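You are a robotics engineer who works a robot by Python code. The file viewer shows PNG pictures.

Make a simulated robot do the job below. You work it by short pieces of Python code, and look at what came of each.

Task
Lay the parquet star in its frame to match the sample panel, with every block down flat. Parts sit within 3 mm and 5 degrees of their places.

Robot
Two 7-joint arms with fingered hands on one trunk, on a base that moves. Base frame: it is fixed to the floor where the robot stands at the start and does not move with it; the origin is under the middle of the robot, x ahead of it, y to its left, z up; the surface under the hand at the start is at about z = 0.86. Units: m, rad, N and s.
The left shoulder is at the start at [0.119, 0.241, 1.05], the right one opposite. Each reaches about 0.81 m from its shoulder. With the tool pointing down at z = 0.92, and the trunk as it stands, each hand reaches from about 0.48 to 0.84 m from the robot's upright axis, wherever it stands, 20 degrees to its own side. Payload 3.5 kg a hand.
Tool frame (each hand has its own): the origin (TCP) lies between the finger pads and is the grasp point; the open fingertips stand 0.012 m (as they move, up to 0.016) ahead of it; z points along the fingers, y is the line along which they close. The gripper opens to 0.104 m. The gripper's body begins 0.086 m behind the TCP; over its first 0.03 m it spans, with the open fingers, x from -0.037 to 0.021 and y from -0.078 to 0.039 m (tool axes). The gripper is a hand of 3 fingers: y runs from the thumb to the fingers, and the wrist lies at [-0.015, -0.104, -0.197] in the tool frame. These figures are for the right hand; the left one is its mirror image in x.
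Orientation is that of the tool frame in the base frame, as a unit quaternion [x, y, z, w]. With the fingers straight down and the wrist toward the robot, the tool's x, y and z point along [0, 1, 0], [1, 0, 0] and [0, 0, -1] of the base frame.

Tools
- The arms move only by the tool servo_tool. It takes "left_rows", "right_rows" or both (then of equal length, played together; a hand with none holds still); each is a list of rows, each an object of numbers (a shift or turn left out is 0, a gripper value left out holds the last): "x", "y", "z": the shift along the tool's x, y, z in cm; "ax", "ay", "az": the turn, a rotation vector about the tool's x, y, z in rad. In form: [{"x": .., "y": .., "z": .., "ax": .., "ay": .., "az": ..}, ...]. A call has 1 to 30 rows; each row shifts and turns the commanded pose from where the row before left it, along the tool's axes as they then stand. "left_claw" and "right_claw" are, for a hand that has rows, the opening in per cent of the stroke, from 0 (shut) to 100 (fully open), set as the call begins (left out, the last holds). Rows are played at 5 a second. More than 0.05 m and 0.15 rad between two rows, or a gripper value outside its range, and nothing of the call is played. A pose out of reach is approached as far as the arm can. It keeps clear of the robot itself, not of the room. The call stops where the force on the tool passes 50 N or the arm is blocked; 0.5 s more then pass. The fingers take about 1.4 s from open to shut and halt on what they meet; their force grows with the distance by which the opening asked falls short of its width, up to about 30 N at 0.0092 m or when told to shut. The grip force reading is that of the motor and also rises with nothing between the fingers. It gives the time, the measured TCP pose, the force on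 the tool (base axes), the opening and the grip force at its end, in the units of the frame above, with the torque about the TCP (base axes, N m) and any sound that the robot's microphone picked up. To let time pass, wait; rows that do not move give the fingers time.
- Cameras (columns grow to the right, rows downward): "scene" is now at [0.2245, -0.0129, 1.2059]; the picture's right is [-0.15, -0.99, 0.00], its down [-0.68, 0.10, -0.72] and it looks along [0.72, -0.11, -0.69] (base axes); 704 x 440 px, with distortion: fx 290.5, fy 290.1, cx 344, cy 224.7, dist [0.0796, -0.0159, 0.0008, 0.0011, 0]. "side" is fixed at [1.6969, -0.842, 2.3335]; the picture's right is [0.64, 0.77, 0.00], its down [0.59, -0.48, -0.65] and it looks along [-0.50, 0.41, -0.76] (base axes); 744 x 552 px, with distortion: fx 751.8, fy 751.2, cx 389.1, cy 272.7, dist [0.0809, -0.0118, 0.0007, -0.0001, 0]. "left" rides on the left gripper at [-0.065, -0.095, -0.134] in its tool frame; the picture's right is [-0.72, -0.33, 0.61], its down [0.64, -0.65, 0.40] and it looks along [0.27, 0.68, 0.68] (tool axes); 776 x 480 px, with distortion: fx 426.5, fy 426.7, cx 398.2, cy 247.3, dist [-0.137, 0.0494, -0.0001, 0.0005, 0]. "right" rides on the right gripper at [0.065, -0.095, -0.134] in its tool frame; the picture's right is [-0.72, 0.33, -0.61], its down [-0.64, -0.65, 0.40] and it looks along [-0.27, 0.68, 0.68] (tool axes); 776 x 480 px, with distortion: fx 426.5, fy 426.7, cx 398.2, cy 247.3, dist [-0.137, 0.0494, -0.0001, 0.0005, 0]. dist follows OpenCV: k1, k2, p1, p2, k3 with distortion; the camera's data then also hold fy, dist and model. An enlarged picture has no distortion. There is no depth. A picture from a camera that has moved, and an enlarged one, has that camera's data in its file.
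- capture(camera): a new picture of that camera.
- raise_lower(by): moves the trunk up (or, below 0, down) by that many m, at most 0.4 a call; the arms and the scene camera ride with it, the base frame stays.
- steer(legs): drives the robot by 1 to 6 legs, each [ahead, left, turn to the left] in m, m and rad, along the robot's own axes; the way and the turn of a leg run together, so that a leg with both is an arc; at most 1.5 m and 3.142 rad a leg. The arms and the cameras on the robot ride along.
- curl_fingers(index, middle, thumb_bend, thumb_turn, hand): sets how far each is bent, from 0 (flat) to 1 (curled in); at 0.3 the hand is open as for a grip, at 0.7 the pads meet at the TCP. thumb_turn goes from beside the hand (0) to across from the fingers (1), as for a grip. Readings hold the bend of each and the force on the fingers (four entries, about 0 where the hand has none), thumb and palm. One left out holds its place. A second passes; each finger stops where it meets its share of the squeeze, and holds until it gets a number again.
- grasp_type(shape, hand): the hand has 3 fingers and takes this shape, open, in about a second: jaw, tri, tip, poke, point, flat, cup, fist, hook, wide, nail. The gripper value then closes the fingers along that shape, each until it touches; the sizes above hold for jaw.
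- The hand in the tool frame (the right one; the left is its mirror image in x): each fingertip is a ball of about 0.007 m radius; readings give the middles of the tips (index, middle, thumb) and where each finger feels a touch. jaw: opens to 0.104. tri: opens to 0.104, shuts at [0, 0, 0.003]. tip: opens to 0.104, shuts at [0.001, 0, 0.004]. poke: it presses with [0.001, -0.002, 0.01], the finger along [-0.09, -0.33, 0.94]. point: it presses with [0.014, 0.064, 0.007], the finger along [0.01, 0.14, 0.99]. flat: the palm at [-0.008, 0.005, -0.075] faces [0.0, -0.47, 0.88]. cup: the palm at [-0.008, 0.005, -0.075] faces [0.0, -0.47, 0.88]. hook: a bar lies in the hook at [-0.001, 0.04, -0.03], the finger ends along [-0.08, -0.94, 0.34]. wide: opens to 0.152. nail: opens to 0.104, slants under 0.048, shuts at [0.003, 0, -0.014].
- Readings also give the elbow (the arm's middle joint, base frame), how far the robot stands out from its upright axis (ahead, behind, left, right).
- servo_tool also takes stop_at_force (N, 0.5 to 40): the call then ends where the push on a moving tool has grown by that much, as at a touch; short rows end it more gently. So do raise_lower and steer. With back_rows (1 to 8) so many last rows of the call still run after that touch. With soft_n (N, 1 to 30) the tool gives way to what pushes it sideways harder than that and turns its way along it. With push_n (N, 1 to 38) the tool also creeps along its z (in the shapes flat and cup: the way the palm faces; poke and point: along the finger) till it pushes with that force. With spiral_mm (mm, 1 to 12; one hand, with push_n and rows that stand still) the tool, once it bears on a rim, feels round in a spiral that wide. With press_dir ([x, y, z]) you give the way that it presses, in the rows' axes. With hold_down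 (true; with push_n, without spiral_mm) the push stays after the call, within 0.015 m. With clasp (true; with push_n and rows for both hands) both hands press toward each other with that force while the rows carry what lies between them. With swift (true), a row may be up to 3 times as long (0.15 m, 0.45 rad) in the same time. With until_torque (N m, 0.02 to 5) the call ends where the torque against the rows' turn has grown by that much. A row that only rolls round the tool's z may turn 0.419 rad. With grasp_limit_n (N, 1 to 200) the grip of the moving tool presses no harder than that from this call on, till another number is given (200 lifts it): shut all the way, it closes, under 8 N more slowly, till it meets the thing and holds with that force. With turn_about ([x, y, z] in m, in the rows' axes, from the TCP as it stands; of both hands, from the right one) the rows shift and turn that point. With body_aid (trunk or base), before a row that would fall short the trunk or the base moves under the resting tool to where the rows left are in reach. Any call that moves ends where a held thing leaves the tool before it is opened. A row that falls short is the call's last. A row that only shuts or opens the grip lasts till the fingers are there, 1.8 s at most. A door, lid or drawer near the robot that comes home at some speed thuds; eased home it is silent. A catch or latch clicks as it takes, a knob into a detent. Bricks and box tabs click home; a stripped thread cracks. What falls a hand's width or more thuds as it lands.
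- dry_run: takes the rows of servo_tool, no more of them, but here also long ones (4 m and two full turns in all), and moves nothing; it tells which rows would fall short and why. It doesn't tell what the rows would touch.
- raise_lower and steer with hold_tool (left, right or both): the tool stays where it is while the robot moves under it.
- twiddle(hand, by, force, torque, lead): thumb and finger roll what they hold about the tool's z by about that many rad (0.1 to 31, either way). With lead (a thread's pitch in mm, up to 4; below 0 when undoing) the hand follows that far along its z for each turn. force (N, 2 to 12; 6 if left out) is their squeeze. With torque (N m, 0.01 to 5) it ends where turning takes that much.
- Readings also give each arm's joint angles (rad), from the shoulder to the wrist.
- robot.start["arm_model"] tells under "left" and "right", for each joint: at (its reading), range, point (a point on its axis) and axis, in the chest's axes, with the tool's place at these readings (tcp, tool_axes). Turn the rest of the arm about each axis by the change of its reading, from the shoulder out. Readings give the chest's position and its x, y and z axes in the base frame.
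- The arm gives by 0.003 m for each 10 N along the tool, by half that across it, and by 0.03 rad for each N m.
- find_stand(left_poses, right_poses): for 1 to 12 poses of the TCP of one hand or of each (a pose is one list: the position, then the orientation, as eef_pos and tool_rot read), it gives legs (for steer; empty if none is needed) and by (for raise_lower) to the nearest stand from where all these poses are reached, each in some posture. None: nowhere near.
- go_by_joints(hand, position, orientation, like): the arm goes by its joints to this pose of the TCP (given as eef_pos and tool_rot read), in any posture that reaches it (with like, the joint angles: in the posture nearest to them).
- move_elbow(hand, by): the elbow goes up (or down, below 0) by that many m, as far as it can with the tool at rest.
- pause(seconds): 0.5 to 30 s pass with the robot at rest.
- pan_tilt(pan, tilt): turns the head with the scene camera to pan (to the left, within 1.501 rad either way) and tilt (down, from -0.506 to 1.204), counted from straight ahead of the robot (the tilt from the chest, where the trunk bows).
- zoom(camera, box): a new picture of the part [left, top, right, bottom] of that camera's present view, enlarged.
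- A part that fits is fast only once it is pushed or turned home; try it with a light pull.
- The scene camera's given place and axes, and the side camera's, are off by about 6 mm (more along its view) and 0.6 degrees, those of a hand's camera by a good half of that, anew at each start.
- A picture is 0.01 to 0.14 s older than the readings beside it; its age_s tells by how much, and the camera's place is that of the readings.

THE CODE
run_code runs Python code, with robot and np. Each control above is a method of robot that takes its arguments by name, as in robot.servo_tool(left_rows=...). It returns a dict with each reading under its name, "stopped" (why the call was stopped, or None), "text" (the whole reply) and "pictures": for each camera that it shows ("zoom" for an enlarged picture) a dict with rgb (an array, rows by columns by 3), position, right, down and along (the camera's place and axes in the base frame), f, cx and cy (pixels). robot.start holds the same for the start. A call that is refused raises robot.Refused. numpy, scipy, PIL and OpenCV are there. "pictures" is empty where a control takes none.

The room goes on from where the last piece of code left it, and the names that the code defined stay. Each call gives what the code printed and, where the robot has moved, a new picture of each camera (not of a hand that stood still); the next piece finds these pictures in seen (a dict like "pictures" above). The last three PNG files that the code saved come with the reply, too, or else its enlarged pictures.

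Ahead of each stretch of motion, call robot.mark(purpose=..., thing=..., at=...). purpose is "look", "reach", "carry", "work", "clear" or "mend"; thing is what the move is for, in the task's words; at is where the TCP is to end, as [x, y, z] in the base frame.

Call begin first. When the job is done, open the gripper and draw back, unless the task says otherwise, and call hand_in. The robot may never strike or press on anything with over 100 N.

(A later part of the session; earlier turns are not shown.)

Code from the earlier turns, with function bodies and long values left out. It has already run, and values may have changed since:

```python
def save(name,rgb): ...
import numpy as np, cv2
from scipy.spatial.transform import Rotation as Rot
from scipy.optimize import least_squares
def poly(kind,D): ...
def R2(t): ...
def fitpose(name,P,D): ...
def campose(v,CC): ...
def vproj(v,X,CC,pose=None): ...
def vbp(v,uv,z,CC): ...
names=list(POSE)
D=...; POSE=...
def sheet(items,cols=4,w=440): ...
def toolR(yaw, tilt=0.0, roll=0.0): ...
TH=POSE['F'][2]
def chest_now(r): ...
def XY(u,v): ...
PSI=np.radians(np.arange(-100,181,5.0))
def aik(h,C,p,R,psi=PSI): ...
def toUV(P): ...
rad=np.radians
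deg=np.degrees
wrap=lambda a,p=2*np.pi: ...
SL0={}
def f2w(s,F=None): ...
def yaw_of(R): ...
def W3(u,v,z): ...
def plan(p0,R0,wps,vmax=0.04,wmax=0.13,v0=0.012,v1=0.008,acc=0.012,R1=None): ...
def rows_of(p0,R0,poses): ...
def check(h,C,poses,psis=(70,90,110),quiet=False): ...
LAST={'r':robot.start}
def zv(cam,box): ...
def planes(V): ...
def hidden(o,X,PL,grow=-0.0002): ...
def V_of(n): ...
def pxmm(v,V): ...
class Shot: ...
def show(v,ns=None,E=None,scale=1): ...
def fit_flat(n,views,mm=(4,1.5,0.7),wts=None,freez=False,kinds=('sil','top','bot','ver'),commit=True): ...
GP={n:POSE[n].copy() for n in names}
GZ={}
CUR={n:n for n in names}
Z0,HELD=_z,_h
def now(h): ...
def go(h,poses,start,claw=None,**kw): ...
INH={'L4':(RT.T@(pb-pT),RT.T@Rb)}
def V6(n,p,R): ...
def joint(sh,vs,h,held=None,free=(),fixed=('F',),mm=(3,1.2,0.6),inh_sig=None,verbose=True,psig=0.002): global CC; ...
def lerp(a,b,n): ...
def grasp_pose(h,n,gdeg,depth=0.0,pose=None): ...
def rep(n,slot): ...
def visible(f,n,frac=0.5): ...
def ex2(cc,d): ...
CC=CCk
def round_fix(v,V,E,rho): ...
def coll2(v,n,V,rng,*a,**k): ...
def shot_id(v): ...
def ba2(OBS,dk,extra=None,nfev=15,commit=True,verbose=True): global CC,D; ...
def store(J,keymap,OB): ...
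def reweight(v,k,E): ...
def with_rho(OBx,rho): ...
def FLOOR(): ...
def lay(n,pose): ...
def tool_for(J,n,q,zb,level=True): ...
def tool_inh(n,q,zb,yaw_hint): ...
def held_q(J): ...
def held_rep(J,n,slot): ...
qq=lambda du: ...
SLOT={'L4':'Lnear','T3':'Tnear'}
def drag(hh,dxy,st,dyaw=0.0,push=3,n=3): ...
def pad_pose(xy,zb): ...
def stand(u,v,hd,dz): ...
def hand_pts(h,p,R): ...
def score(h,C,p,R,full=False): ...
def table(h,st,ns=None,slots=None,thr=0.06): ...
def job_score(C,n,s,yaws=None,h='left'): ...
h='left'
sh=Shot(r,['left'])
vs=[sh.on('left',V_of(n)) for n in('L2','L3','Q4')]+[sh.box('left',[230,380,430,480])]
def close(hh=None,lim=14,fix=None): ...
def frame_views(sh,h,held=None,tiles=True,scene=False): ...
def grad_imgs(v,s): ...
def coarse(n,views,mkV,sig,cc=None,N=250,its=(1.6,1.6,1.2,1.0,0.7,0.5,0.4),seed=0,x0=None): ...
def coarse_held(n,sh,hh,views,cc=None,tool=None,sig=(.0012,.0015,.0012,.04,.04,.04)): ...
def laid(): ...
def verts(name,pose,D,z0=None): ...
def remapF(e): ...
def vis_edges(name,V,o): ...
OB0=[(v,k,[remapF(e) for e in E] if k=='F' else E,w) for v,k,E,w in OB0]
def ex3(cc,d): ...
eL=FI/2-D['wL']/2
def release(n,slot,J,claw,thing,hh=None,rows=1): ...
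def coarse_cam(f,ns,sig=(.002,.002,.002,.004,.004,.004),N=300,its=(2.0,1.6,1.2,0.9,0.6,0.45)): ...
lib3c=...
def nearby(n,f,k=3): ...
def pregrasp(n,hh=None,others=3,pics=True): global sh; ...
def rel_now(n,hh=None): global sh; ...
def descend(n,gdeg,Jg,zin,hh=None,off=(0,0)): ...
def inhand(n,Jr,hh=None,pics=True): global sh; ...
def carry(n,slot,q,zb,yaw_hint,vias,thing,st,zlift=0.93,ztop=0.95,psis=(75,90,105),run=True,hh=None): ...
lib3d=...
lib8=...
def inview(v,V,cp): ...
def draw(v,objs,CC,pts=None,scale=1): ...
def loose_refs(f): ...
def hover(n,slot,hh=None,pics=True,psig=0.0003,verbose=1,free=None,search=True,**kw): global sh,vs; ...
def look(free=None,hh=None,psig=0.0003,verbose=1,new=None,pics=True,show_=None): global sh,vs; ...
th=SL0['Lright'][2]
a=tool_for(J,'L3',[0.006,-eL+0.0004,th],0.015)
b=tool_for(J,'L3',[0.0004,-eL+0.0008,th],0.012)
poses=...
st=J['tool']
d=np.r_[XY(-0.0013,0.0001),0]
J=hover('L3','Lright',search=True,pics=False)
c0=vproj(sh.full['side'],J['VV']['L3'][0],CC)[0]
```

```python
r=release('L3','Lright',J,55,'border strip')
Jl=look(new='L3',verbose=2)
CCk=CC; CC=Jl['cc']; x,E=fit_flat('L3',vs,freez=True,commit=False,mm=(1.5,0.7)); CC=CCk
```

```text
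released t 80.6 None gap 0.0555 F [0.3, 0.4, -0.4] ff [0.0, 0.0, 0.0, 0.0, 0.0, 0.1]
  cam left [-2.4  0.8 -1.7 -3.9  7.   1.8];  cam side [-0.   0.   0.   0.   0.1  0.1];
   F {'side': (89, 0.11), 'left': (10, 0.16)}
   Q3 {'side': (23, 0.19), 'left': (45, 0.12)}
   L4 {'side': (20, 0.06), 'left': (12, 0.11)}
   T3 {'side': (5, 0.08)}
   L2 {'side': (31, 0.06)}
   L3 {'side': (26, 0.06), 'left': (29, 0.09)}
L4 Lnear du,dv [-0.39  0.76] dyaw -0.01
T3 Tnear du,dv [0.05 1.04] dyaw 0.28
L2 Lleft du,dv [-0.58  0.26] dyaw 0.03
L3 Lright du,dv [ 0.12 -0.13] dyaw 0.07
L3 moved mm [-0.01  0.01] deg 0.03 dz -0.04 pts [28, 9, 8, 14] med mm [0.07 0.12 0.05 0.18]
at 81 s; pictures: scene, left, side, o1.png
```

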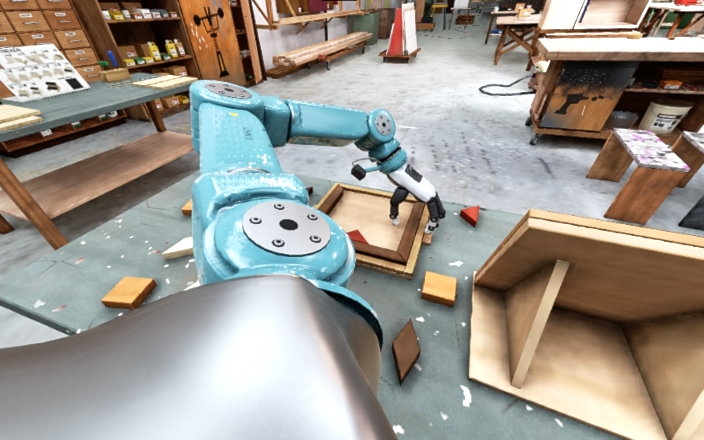

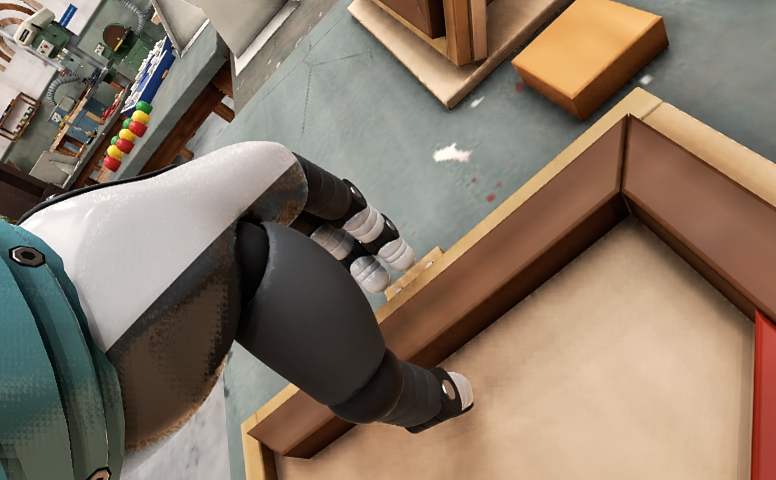

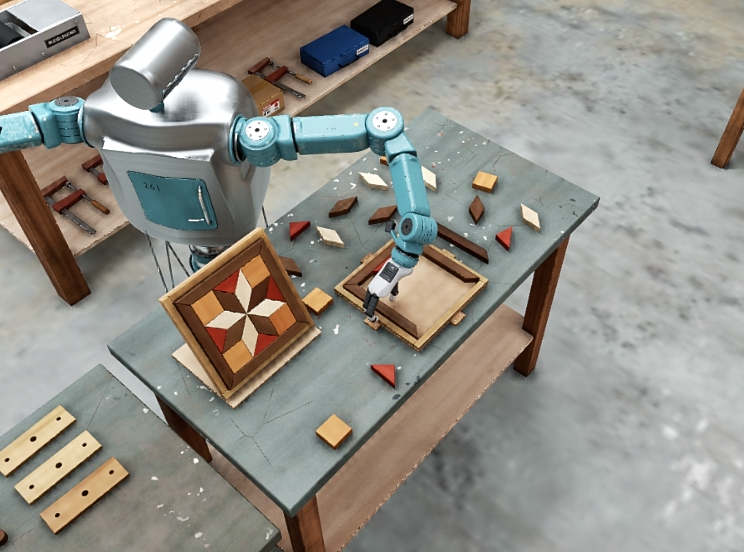

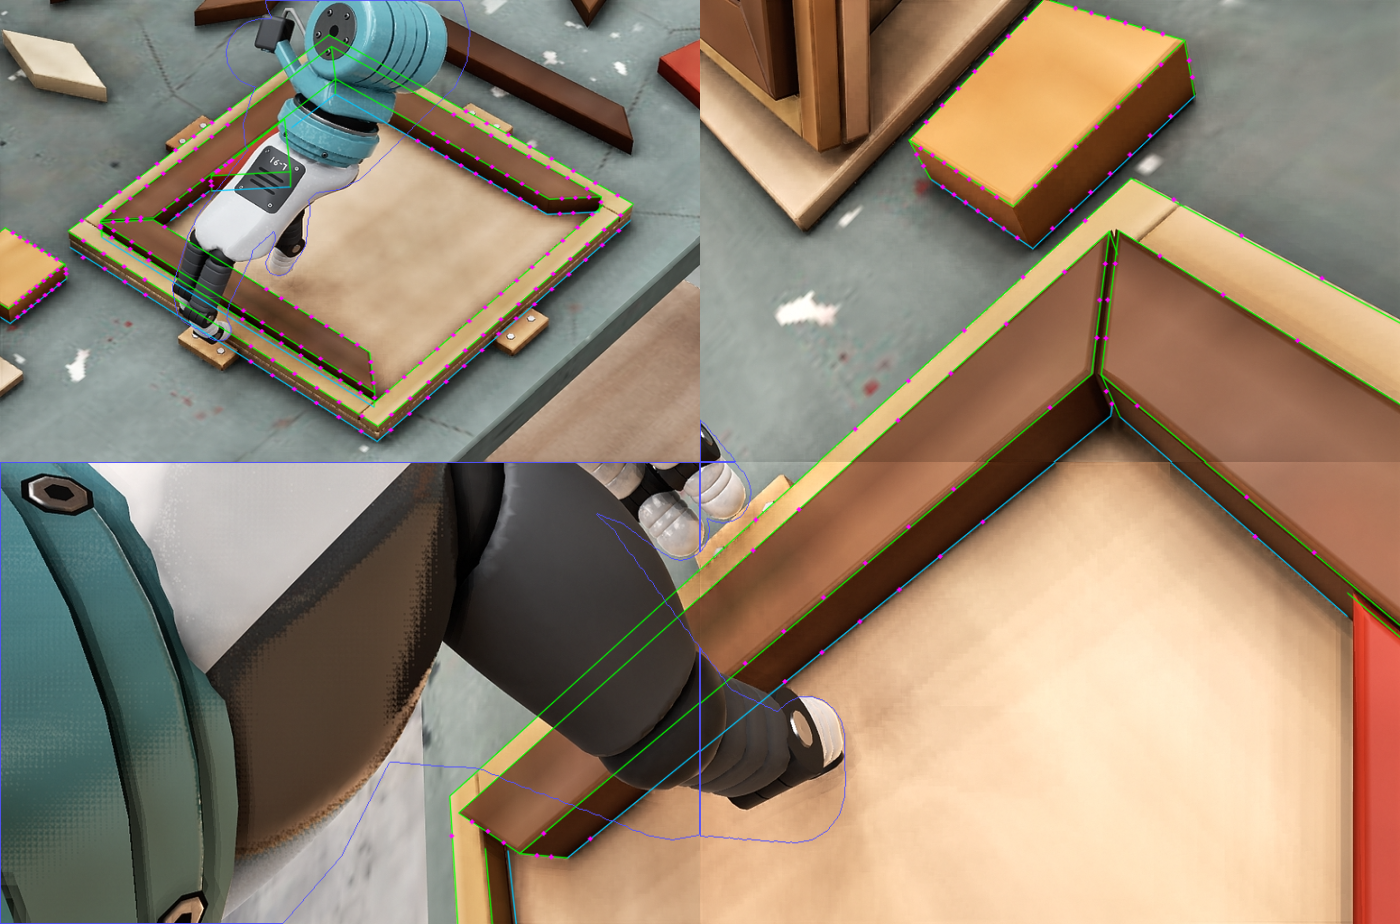

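```python
NV=[0]
def snapshot(J,ns):
    """keep a shot for calibration; laid blocks get a fresh key each time they may have moved"""
    km={}
    for n in ns:
        if n in Z0:
            if CUR[n] in GP and GZ.get(CUR[n]) and np.abs((GP[CUR[n]]-POSE[n])*[1,1,0.05]).max()<0.0005: km[n]=CUR[n]; continue
            NV[0]+=1; k='%s%d_'%(n,NV[0]); GP[k]=POSE[n].copy(); GZ[k]=True; CUR[n]=k
        km[n]=CUR[n]
    store(J,km,OB0)
snapshot(Jl,['F','Q3','L4','L3']); POSE['T3']=GP['T3f'].copy()
lib3e=lib3d.replace("""        for i,n in enumerate(free): POSE[n]=P0[n]+x[nc+6+3*i:nc+9+3*i]
        out=""","""        for i,n in enumerate(free):
            POSE[n]=P0[n]+x[nc+6+3*i:nc+9+3*i]*(sum(len(a[2]) for a in L if a[1]==n)>=13)
        out=""")
assert lib3e!=lib3d; exec(lib3e)
def reach(n,gdeg,st,vias,thing,claw=None,zup=0.94,ztop=0.945,zpre=0.905,psis=(75,90,105),hh=None,run=True,off=(0,0)):
    hh=hh or h; y0=yaw_of(st[1]); g,Rg,w=grasp_pose(hh,n,gdeg); g=g+Rg@np.r_[off,0]; yg=yaw_of(Rg)
    wp=[np.r_[st[0][:2],max(zup,st[0][2]),y0]]+[np.r_[W3(a,b,c),TH+rad(d)] for a,b,c,d in vias]+[np.r_[g[:2],ztop,yg],np.r_[g[:2],zpre,yg]]
    poses=plan(*st,wp,v0=0.008,v1=0.007,acc=0.011); o=check(hh,chest_now(LAST['r']),poses,psis=psis); print('   grip yaw %.1f'%deg(wrap(yg-TH)))
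    dn=[(np.r_[g[:2],0.88],Rg)]; d=robot.dry_run(**{hh+'_rows':rows_of(*st,poses[-29:]+dn)})['text']
    if 'every row is in reach' not in d or o[:,0].min()<0.008 or not run: print('NOT RUN',d[:600]); return None
    robot.mark(purpose='reach',thing=thing,at=[float(g[0]),float(g[1]),0.88])
    return go(hh,poses,st,claw=claw)
r=reach('T4',-90,Jl['tool'],[],'red triangle')
if r: Jg=pregrasp('T4')
```

```text
9 rows; hand-sample 0.124; reach 0.450..0.576 margin [-1.27 -0.22  0.37] arm clear [0.127 0.128 0.115]
   grip yaw -93.1
t 82.7 stop None | uvz [ 0.9074 -0.4027  0.9069] yaw -93.09 tilt [-0.42  0.08] F [-0.6, 1.0, 0.7] gap 0.0556 grip 0.0 elb [ 0.662 -0.223  1.112] psi 98 chest z 1.1426
   err uvz mm [-2.91 -1.02  1.9 ] deg [-0.41 -0.13 -0.01] tips [[-0.0058, 0.036, 0.0039], [0.0109, 0.036, 0.0036], [0.0003, -0.0359, 0.0031]] ff [0.0, 0.0, 0.0, 0.0, 0.0, 0.0]
  cam left [-0.1  1.4  0.1 -3.3  3.4 -1.2];
   Q4 {'left': (26, 0.07)}
   T4 {'left': (25, 0.08)}
   T4 coarse [ 0.4  1.7  0.5 -2.   2.3  0.5] moved [-0.18  0.05] -0.17 tool [ 0.9083 -0.4013  0.9058] cam [ 0.9074 -0.4027  0.9069] eef [ 0.909  -0.4025  0.9049]
at 83 s; pictures: scene, left, side, o1.png
```

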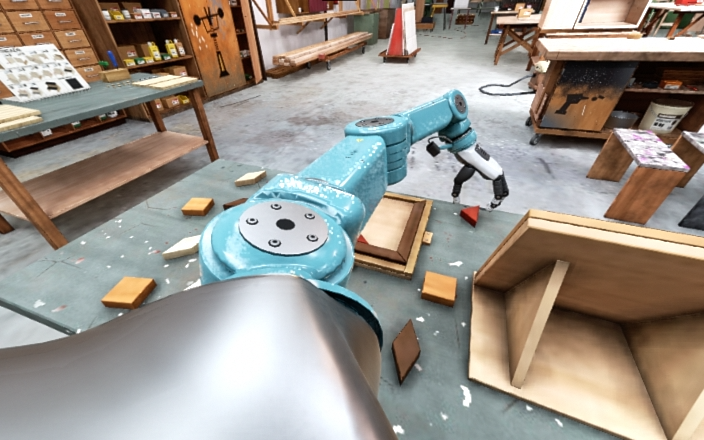

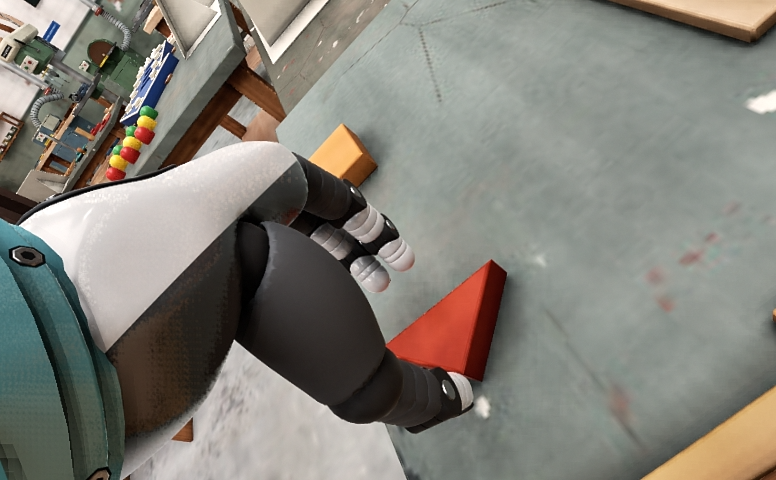

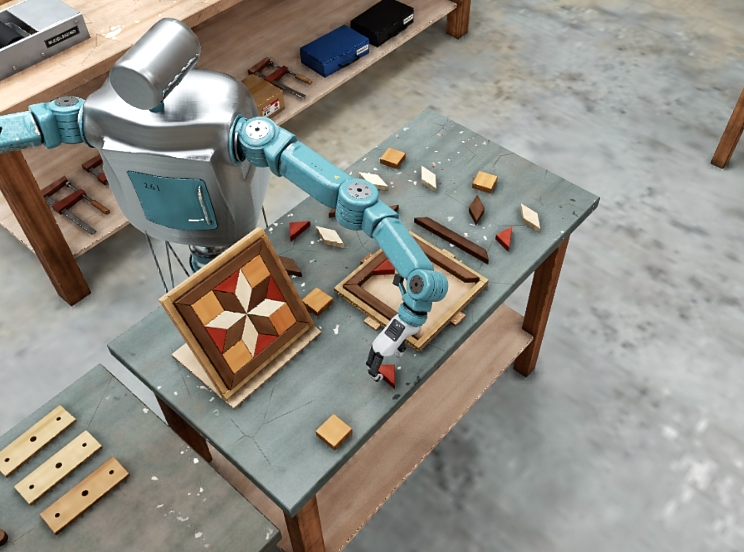

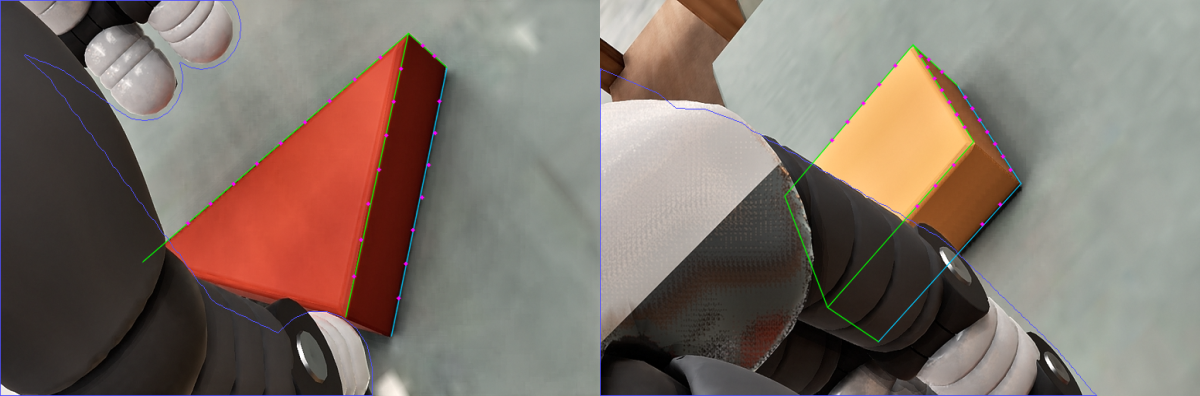

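```python
XB=(-0.0007,0)
def grip(n,gdeg,Jg,zin=0.0203,lim=13,tol=(0.0015,0.0035,0.0012),off=XB):
    gp,Jr,e=descend(n,gdeg,Jg,zin,off=off); rr=LAST['r']
    if max(rr[h+'_finger forces'])>0.6 or np.abs(rr[h+'_contact_force']).max()>2.5: print('CONTACT',rr.get(h+'_touch')); return gp,Jr,None
    if (np.abs(e)>tol).any():
        c=-e*np.array([1,0.5,1]); rr=robot.servo_tool(**{h+'_rows':[dict(x=float(c[0]*100),y=float(c[1]*100),z=float(c[2]*100))]}); LAST['r']=rr
        Jr=rel_now(n); e=gp[1].T@(Jr['tool'][0]-gp[0]); print('   corrected',(e*1000).round(2))
    close(lim=lim); return gp,Jr,inhand(n,Jr)
gp,Jr,Jg=grip('T4',-90,Jg,zin=0.0200,lim=12,tol=(0.0009,0.0035,0.0012))
```

```text
t 84.1 stop None | uvz [ 0.9111 -0.403   0.8801] yaw -93.41 tilt [-0.39  0.2 ] F [0.8, -0.1, -0.2] gap 0.0556 grip 0.1 elb [ 0.66  -0.241  1.101] psi 99 chest z 1.1388
   err uvz mm [ 1.63 -1.43 -0.24] deg [-0.37 -0.24 -0.16] tips [[-0.0058, 0.036, 0.0039], [0.0109, 0.036, 0.0036], [0.0003, -0.0359, 0.0031]] ff [0.0, 0.0, 0.0, 0.0, 0.0, 0.1]
   at grip: off in tool xyz mm [1.77 2.35 1.43] yaw -0.28
   corrected [0.02 0.41 0.4 ]
  closed t 86.3 gap 0.0344 grip 7.6 ff [6.0, 4.2, 0.0, 0.0, 9.8, 0.0] F [-0.1, 0.7, -0.4] 
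   tips [[-0.0054, 0.0228, 0.0042], [0.0112, 0.0242, 0.0043], [0.0003, -0.026, 0.0028]] touch [[-0.0066, 0.0181, 0.0038], [0.0117, 0.019, 0.0043], [0.0018, -0.0219, 0.0028]]
   coarse [-0.1  2.1  0.5] [ 1.1 -0.2  0.9] score 14.2
   in hand [ 0.6  4.6 20.4] before 19.6 block z 0.7 tilt [ 1.12 -1.64]
at 86 s; pictures: scene, left, side, o2.png
```

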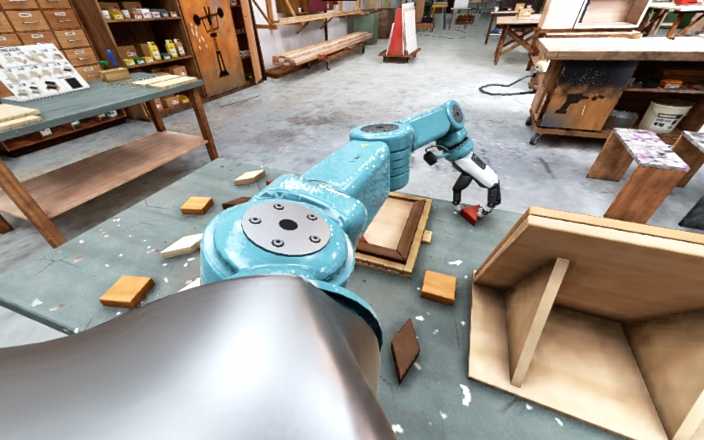

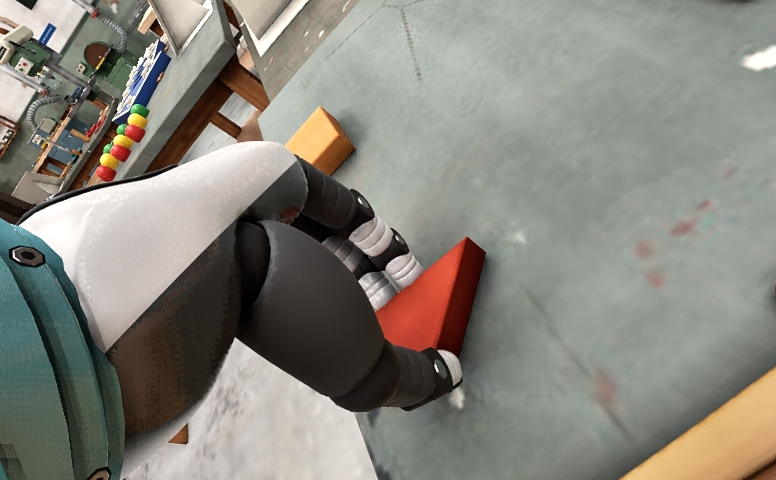

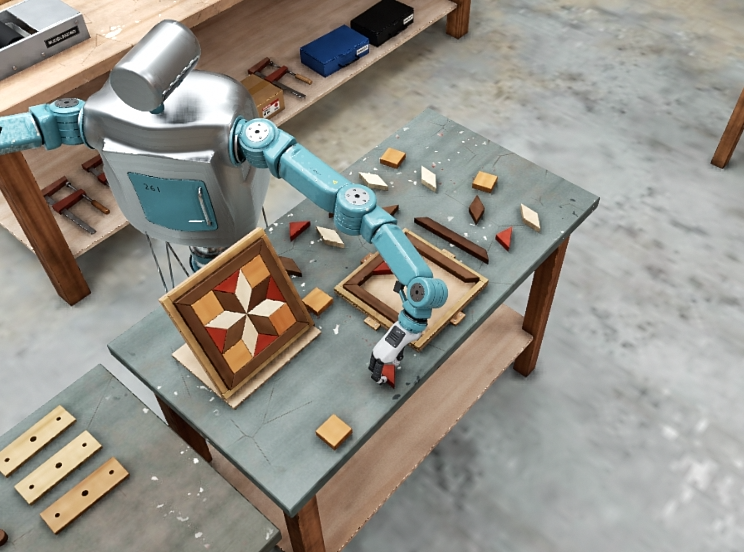

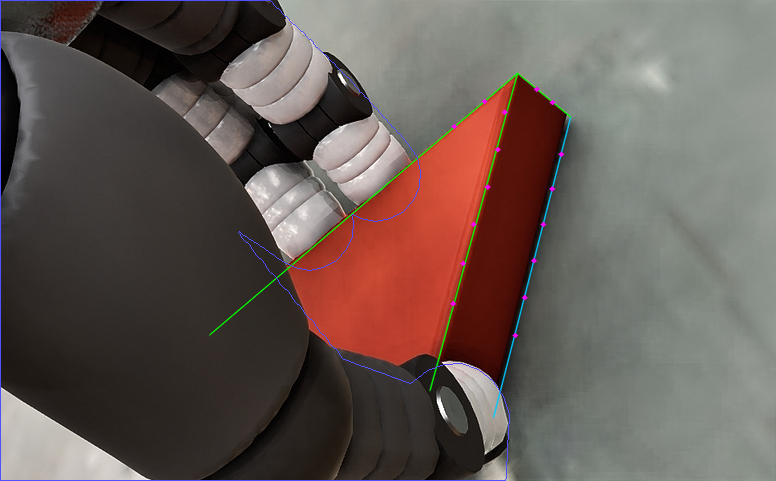

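```python
r=carry('T4','Tright',[0,-0.0833+0.007,SL0['Tright'][2]],0.019,-90,[],'red triangle',Jg['tool'],ztop=0.94)
print(r.get('left_touch'))
J=hover('T4','Tright',verbose=2); rep('L3','Lright'); rep('T3','Tnear')
```

```text
10 rows; hand-sample 0.155; reach 0.451..0.576 margin [-1.51 -0.2   0.24] arm clear [0.126 0.127 0.116]
t 88.1 stop stopped in row 7 (left hand): the held thing left the tool; the commanded pose is now the measured one | uvz [ 0.8393 -0.3127  0.9357] yaw -91.10 tilt [-1.07  1.  ] F [-1.1, 0.5, 0.8] gap 0.013 grip 0.0 elb [ 0.608 -0.069  1.143] psi 86 chest z 1.1346
   err uvz mm [ 51.94 -67.04  24.28] deg [ 1.06  0.11 -1.98] tips [[-0.0057, 0.0135, 0.0042], [0.0104, 0.0142, 0.0043], [0.0005, -0.0147, 0.003]] ff [0.0, 0.0, 0.0, 0.0, 0.1, 0.0]
None
   coarse [ 2.5 -0.7  2. ] [-4.8  5.  -6.4] score 6.7
  cam left [-0.6  0.6 -2.1 -1.1  2.7 -0.3];  cam side [-0.   0.  -0.1 -0.  -0.  -0.1];
   F {'side': (82, 0.09), 'left': (13, 0.12)}
   L4 {'side': (24, 0.09)}
   T3 {'side': (23, 0.12)}
   L2 {'side': (23, 0.08)}
   L3 {'side': (23, 0.11), 'left': (41, 0.04)}
   T4 {'side': (10, 0.17), 'left': (4, 0.1)}
   in-hand change [-1.37  1.2   0.69] [-1.35 -0.23  1.2 ]
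   held vs slot: du,dv mm [ 56.91 -61.25] dyaw 3.47 bottom over floor mm [45.4 39.  39.6] tilt [-4.58  4.98] inh [ 4.   6.3 22.3]
   tool uvz [ 0.8411 -0.3115  0.9358] yaw -91.16
L3 Lright du,dv [0.07 0.37] dyaw 0.30
T3 Tnear du,dv [0.03 1.64] dyaw 0.26
at 88 s; pictures: scene, left, side, o1.png
```

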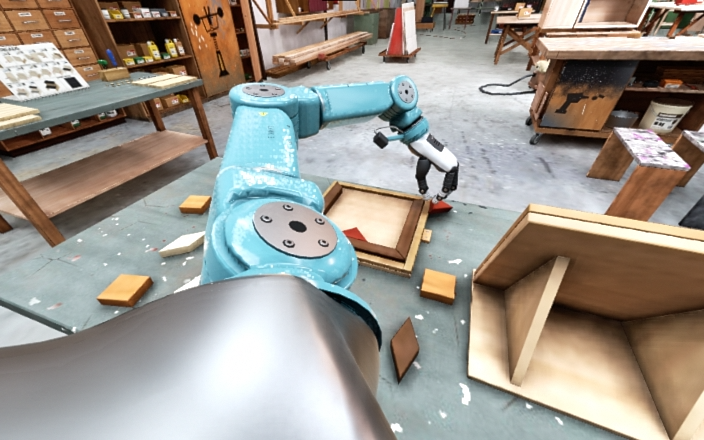

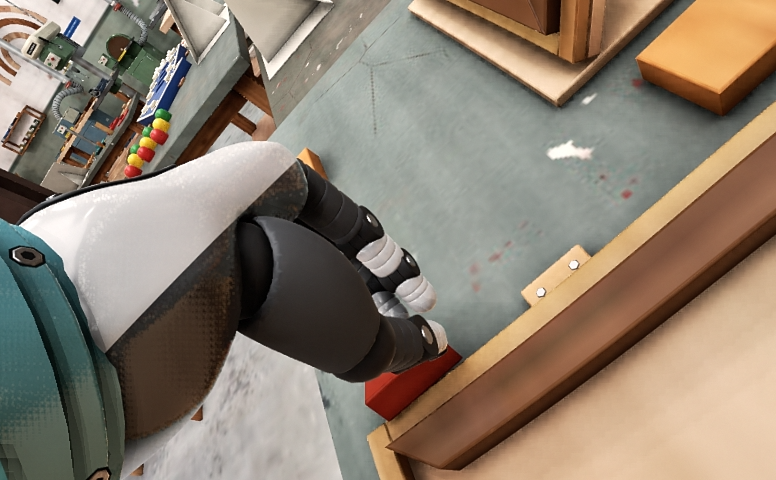

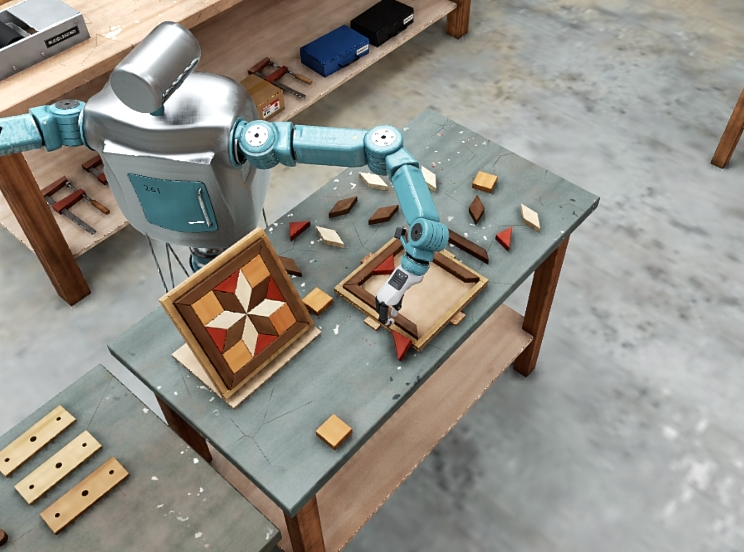

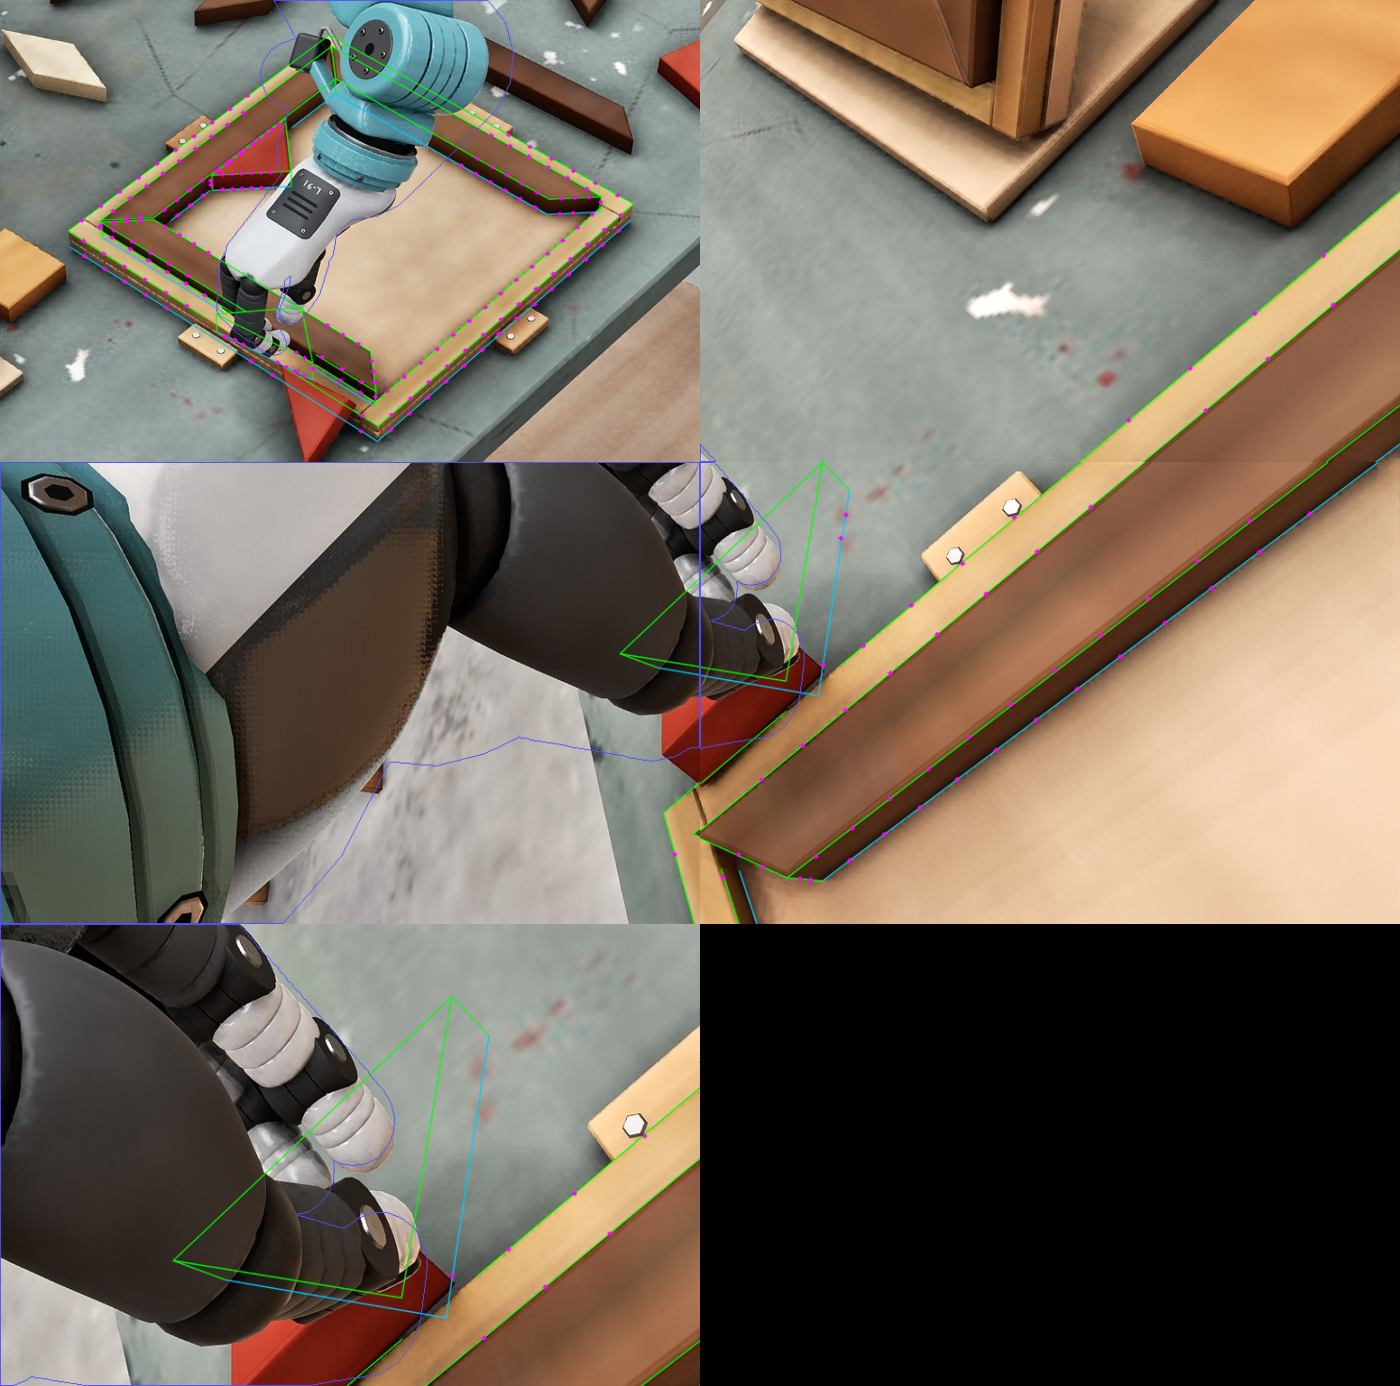

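```python
HELD.pop('T4',None)
vsd=sh.box('side',[365,310,435,372]); vsc=sh.box('scene',[405,185,475,229])
save('o1.png',vsd['rgb']); save('o2.png',vsc['rgb'])
P=vbp(sh.full['side'],[(392,332),(412,341),(401,358)],D['zt']+D['h'],CC); print(toUV(P))
POSE['T4']=fitpose('T4',P[:,:2],D)
x,E=fit_flat('T4',[vsd],mm=(5,2.5,1.2)); print(toUV(V_of('T4')[:3]),deg(wrap(POSE['T4'][2]+np.pi/2-TH)),toUV(V_of('F')[:4]))
save('o3.png',np.hstack([show(vsd,['T4','F'],E[0])[:440],show(vsc,['T4','F'])[:440]]))
C=chest_now(r)
for y in(60,75,90): 
    w=f2w(SL0['Tright']); a=aik('left',C,np.r_[w[:2],0.9],toolR(TH+rad(y))); print(y,score('left',C,np.r_[w[:2],0.9],toolR(TH+rad(y))),deg(PSI[a[1]>0.05]))
```

```text
[[ 0.8479 -0.3164  0.8785]
 [ 0.9002 -0.305   0.8785]
 [ 0.9118 -0.3582  0.8785]]
T4 moved mm [-2.39  1.42] deg -5.71  pts [23] med mm [0.66]
[[ 0.9064 -0.3594  0.8785]
 [ 0.9004 -0.305   0.8785]
 [ 0.846  -0.311   0.8785]] 51.33417922186193 [[ 0.9252 -0.0375  0.881 ]
 [ 0.6512 -0.0378  0.881 ]
 [ 0.6515 -0.3118  0.881 ]
 [ 0.9255 -0.3115  0.881 ]]
60 0.05009954927283444 [-100.  -95.  -90.  -85.  -80.  -75.  -70.  -65.  -60.  -55.  -50.  -45.  -30.  -25.  -20.  -15.  -10.   -5.   90.]
75 -0.03970298949991635 [-100.  -95.  -90.  -85.  -80.  -75.  -70.  -65.  -60.  -55.  -50.  -25.  -20.  -15.  -10.]
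90 -0.10076885301823468 [-100.  -95.  -90.  -85.  -80.  -75.  -70.  -65.  -60.  -55.  -50.  -20.  -15.]
at 88 s; pictures: o1.png, o2.png, o3.png
```

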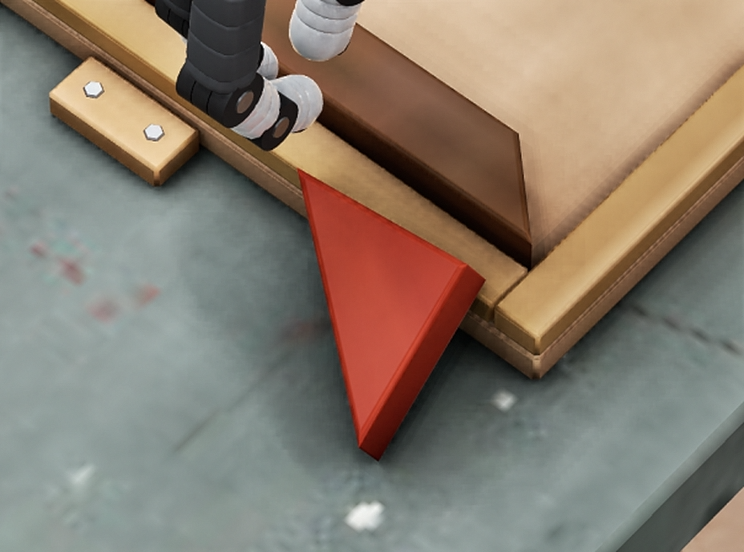

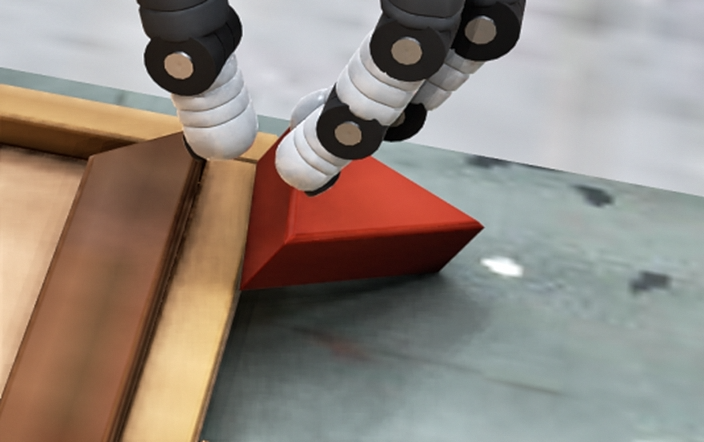

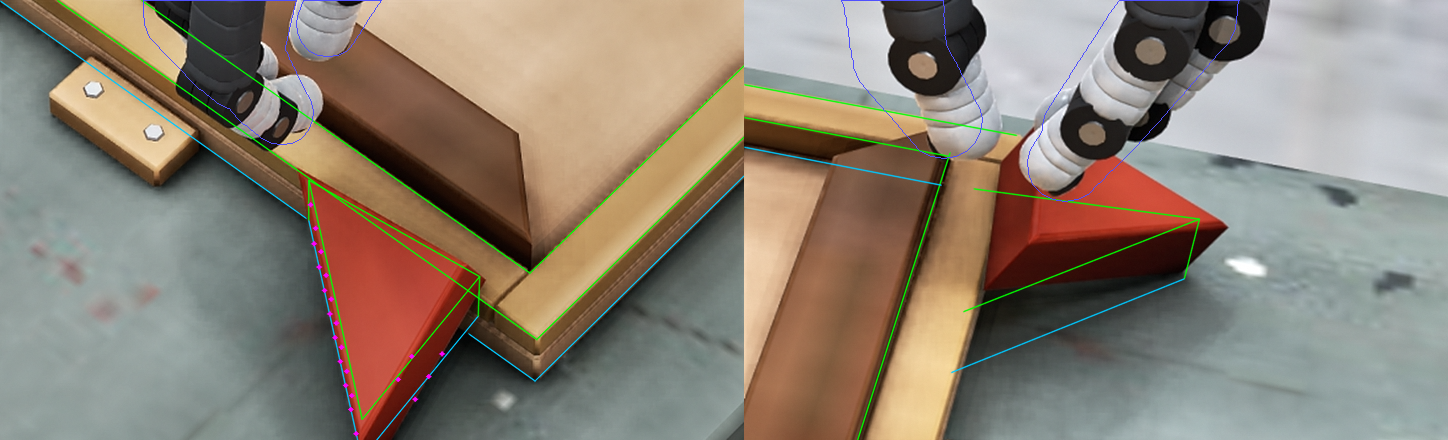

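```python
import inspect,time
names=[k for k,v in globals().items() if inspect.isfunction(v)]
print(POSE['T4'],poly('T',D)*1000, D)
print(verts('T1',POSE['T1'],D).shape)
vs_side=zv('side',[365,310,435,372]); vs_scene=zv('scene',[405,185,475,229])
fl=robot.capture(camera='left')['pictures']['left']
save('a.png',vs_side['rgb']); save('b.png',vs_scene['rgb']); save('c.png',fl['rgb'])
print(vs_side['rgb'].shape,vs_scene['rgb'].shape)
```

```text
[ 0.9257 -0.1753 -0.5097] [[ 38.7136 -12.9045]
 [  0.      25.8091]
 [-38.7136 -12.9045]] {'aQ': np.float64(0.055267196766634406), 'aD': np.float64(0.05510150119636193), 'aT': np.float64(0.05474932094605183), 'lL': np.float64(0.2160233462263348), 'wL': np.float64(0.025334330267956326), 'h': np.float64(0.01819955303012126), 'zt': np.float64(0.8603193289522345), 'Fo': np.float64(0.27401935129704325), 'Fi': np.float64(0.244680877051986), 'hF': np.float64(0.020707677809753446), 'hB': np.float64(0.011244133072242285), 'hL': np.float64(0.011980671844344842), 'Fob': np.float64(0.27365814577246145), 'hob': np.float64(0.0007780753650934884), 'hFi': np.float64(0.020904445002108085), 'Fib': np.float64(0.24346853913747224), 'Fot': np.float64(0.27313046310841754), 'hot': np.float64(0.019462038357693185), 'Fit': np.float64(0.2440079364142431), 'hit': np.float64(0.020023091448328433)}
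(6, 3)
(552, 744, 3) (442, 704, 3)
at 88 s; pictures: a.png, b.png, c.png
```

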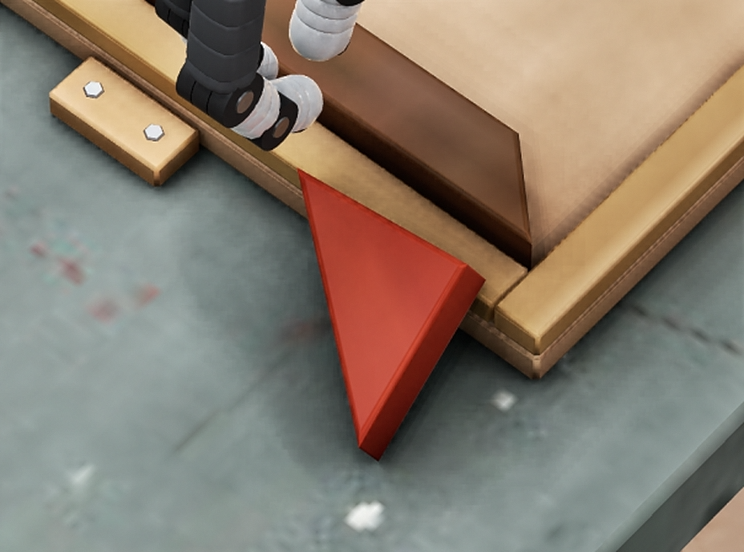

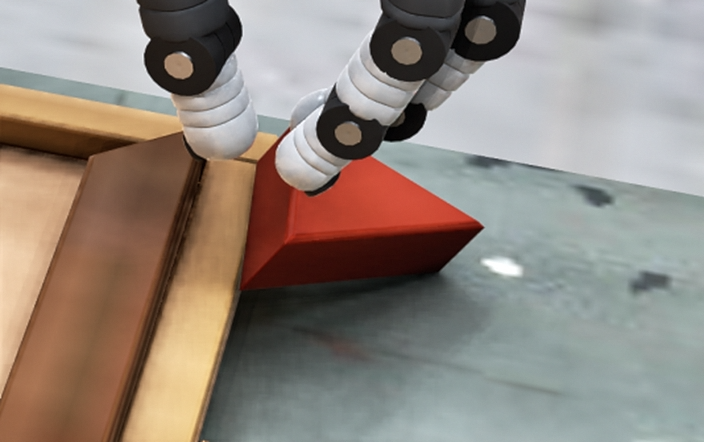

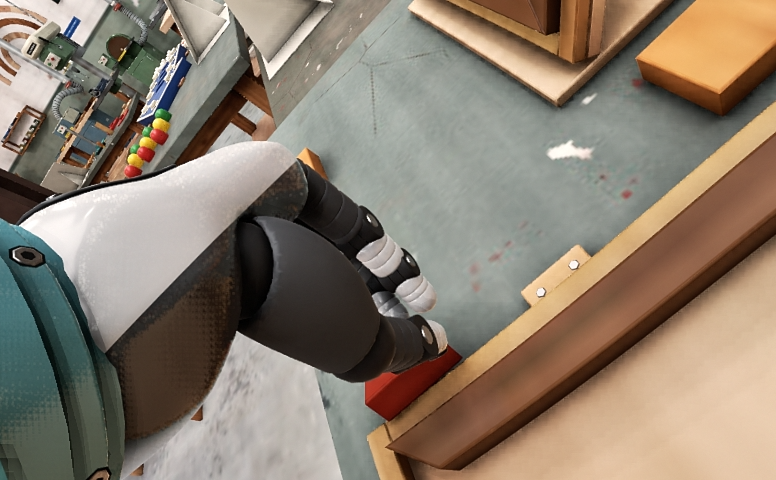

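```python
V=V6('T4',np.zeros(3),np.eye(3)); print(V*1000)
# apex = idx1. apex dir +50deg; near tip, outer tip
def mk(x): return V6('T4',x[:3],Rot.from_rotvec(x[3:]).as_matrix()@Rot.from_euler('z',POSE['T4'][2]).as_matrix())
x0=np.r_[POSE['T4'][:2],0.868,0,0,0]
print(toUV(mk(x0)))
```

```text
[[ 38.7136 -12.9045  18.1996]
 [  0.      25.8091  18.1996]
 [-38.7136 -12.9045  18.1996]
 [ 38.7136 -12.9045   0.    ]
 [  0.      25.8091   0.    ]
 [-38.7136 -12.9045   0.    ]]
[[ 0.9064 -0.3594  0.8862]
 [ 0.9004 -0.305   0.8862]
 [ 0.846  -0.311   0.8862]
 [ 0.9064 -0.3594  0.868 ]
 [ 0.9004 -0.305   0.868 ]
 [ 0.846  -0.311   0.868 ]]
at 88 s; pictures: none, as the robot has not moved
```

```python
obsT=[(vs_side,2,(299,170)),(vs_side,1,(467,263)),(vs_side,0,(359,446)),(vs_side,4,(485,278)),(vs_side,3,(377,460)),
      (vs_scene,2,(290,238)),(vs_scene,5,(241,290)),(vs_scene,0,(483,227)),(vs_scene,3,(440,272))]
def rf(x):
    V=mk(x); return np.concatenate([(vproj(v,V[i],CC)[0]-np.array(uv))/(pxmm(v,V)) for v,i,uv in obsT])
s=least_squares(rf,x0,x_scale=[.001]*3+[.02]*3); xT=s.x; print(s.fun.round(2)); VT=mk(xT); print(toUV(VT)); 
RT=Rot.from_rotvec(xT[3:]).as_matrix(); nrm=RT[:,2]; print('tilt',deg(np.arccos(nrm[2])), 'normal uv',nrm[:2]@R2(TH))
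ims=[]
for v in (vs_side,vs_scene):
    im=v['rgb'].copy(); U=vproj(v,VT,CC)
    for i,j in [(0,1),(1,2),(2,0),(3,4),(4,5),(5,3),(0,3),(1,4),(2,5)]: cv2.line(im,tuple(np.round(U[i]).astype(int)),tuple(np.round(U[j]).astype(int)),(0,255,255),1)
    U=vproj(v,V_of('F')[:4],CC); ims.append(im)
save('a.png',ims[0]); save('b.png',ims[1])
print(toUV(V_of('F')))
print(LAST['r']['left_fingertips'], now('left'))
```

```text
[-1.41 -0.26 -0.36  0.74 -0.31  0.46 -0.65  1.   -0.31  0.55 -0.9  -0.24 -0.31 -0.46 -0.39 -1.27 -1.35 -0.48]
[[ 0.9106 -0.3658  0.8764]
 [ 0.9052 -0.3169  0.9005]
 [ 0.8508 -0.3225  0.8996]
 [ 0.9101 -0.3578  0.8601]
 [ 0.9047 -0.3089  0.8842]
 [ 0.8502 -0.3145  0.8833]]
tilt 26.149974469347008 normal uv [ 0.0299 -0.4397]
[[ 0.9252 -0.0375  0.881 ]
 [ 0.6512 -0.0378  0.881 ]
 [ 0.6515 -0.3118  0.881 ]
 [ 0.9255 -0.3115  0.881 ]
 [ 0.925  -0.0377  0.8611]
 [ 0.6514 -0.038   0.8611]
 [ 0.6516 -0.3116  0.8611]
 [ 0.9253 -0.3114  0.8611]
 [ 0.9106 -0.0522  0.8812]
 [ 0.6659 -0.0524  0.8812]
 [ 0.6661 -0.2971  0.8812]
 [ 0.9108 -0.2969  0.8812]
 [ 0.91   -0.0528  0.8716]
 [ 0.6665 -0.053   0.8716]
 [ 0.6667 -0.2965  0.8716]
 [ 0.9102 -0.2963  0.8716]
 [ 0.9248 -0.038   0.8798]
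 [ 0.6516 -0.0382  0.8798]
 [ 0.6519 -0.3114  0.8798]
 [ 0.925  -0.3111  0.8798]
 [ 0.9102 -0.0525  0.8803]
 [ 0.6662 -0.0528  0.8803]
 [ 0.6664 -0.2968  0.8803]
 [ 0.9105 -0.2965  0.8803]]
[[-0.0057, 0.0135, 0.0042], [0.0104, 0.0142, 0.0043], [0.0005, -0.0147, 0.003]] (array([ 0.8812, -0.171 ,  0.9346]), array([[ 0.9893,  0.1445,  0.0198],
       [ 0.1448, -0.9893, -0.0172],
       [ 0.0171,  0.0199, -0.9997]]))
at 88 s; pictures: a.png, b.png
```

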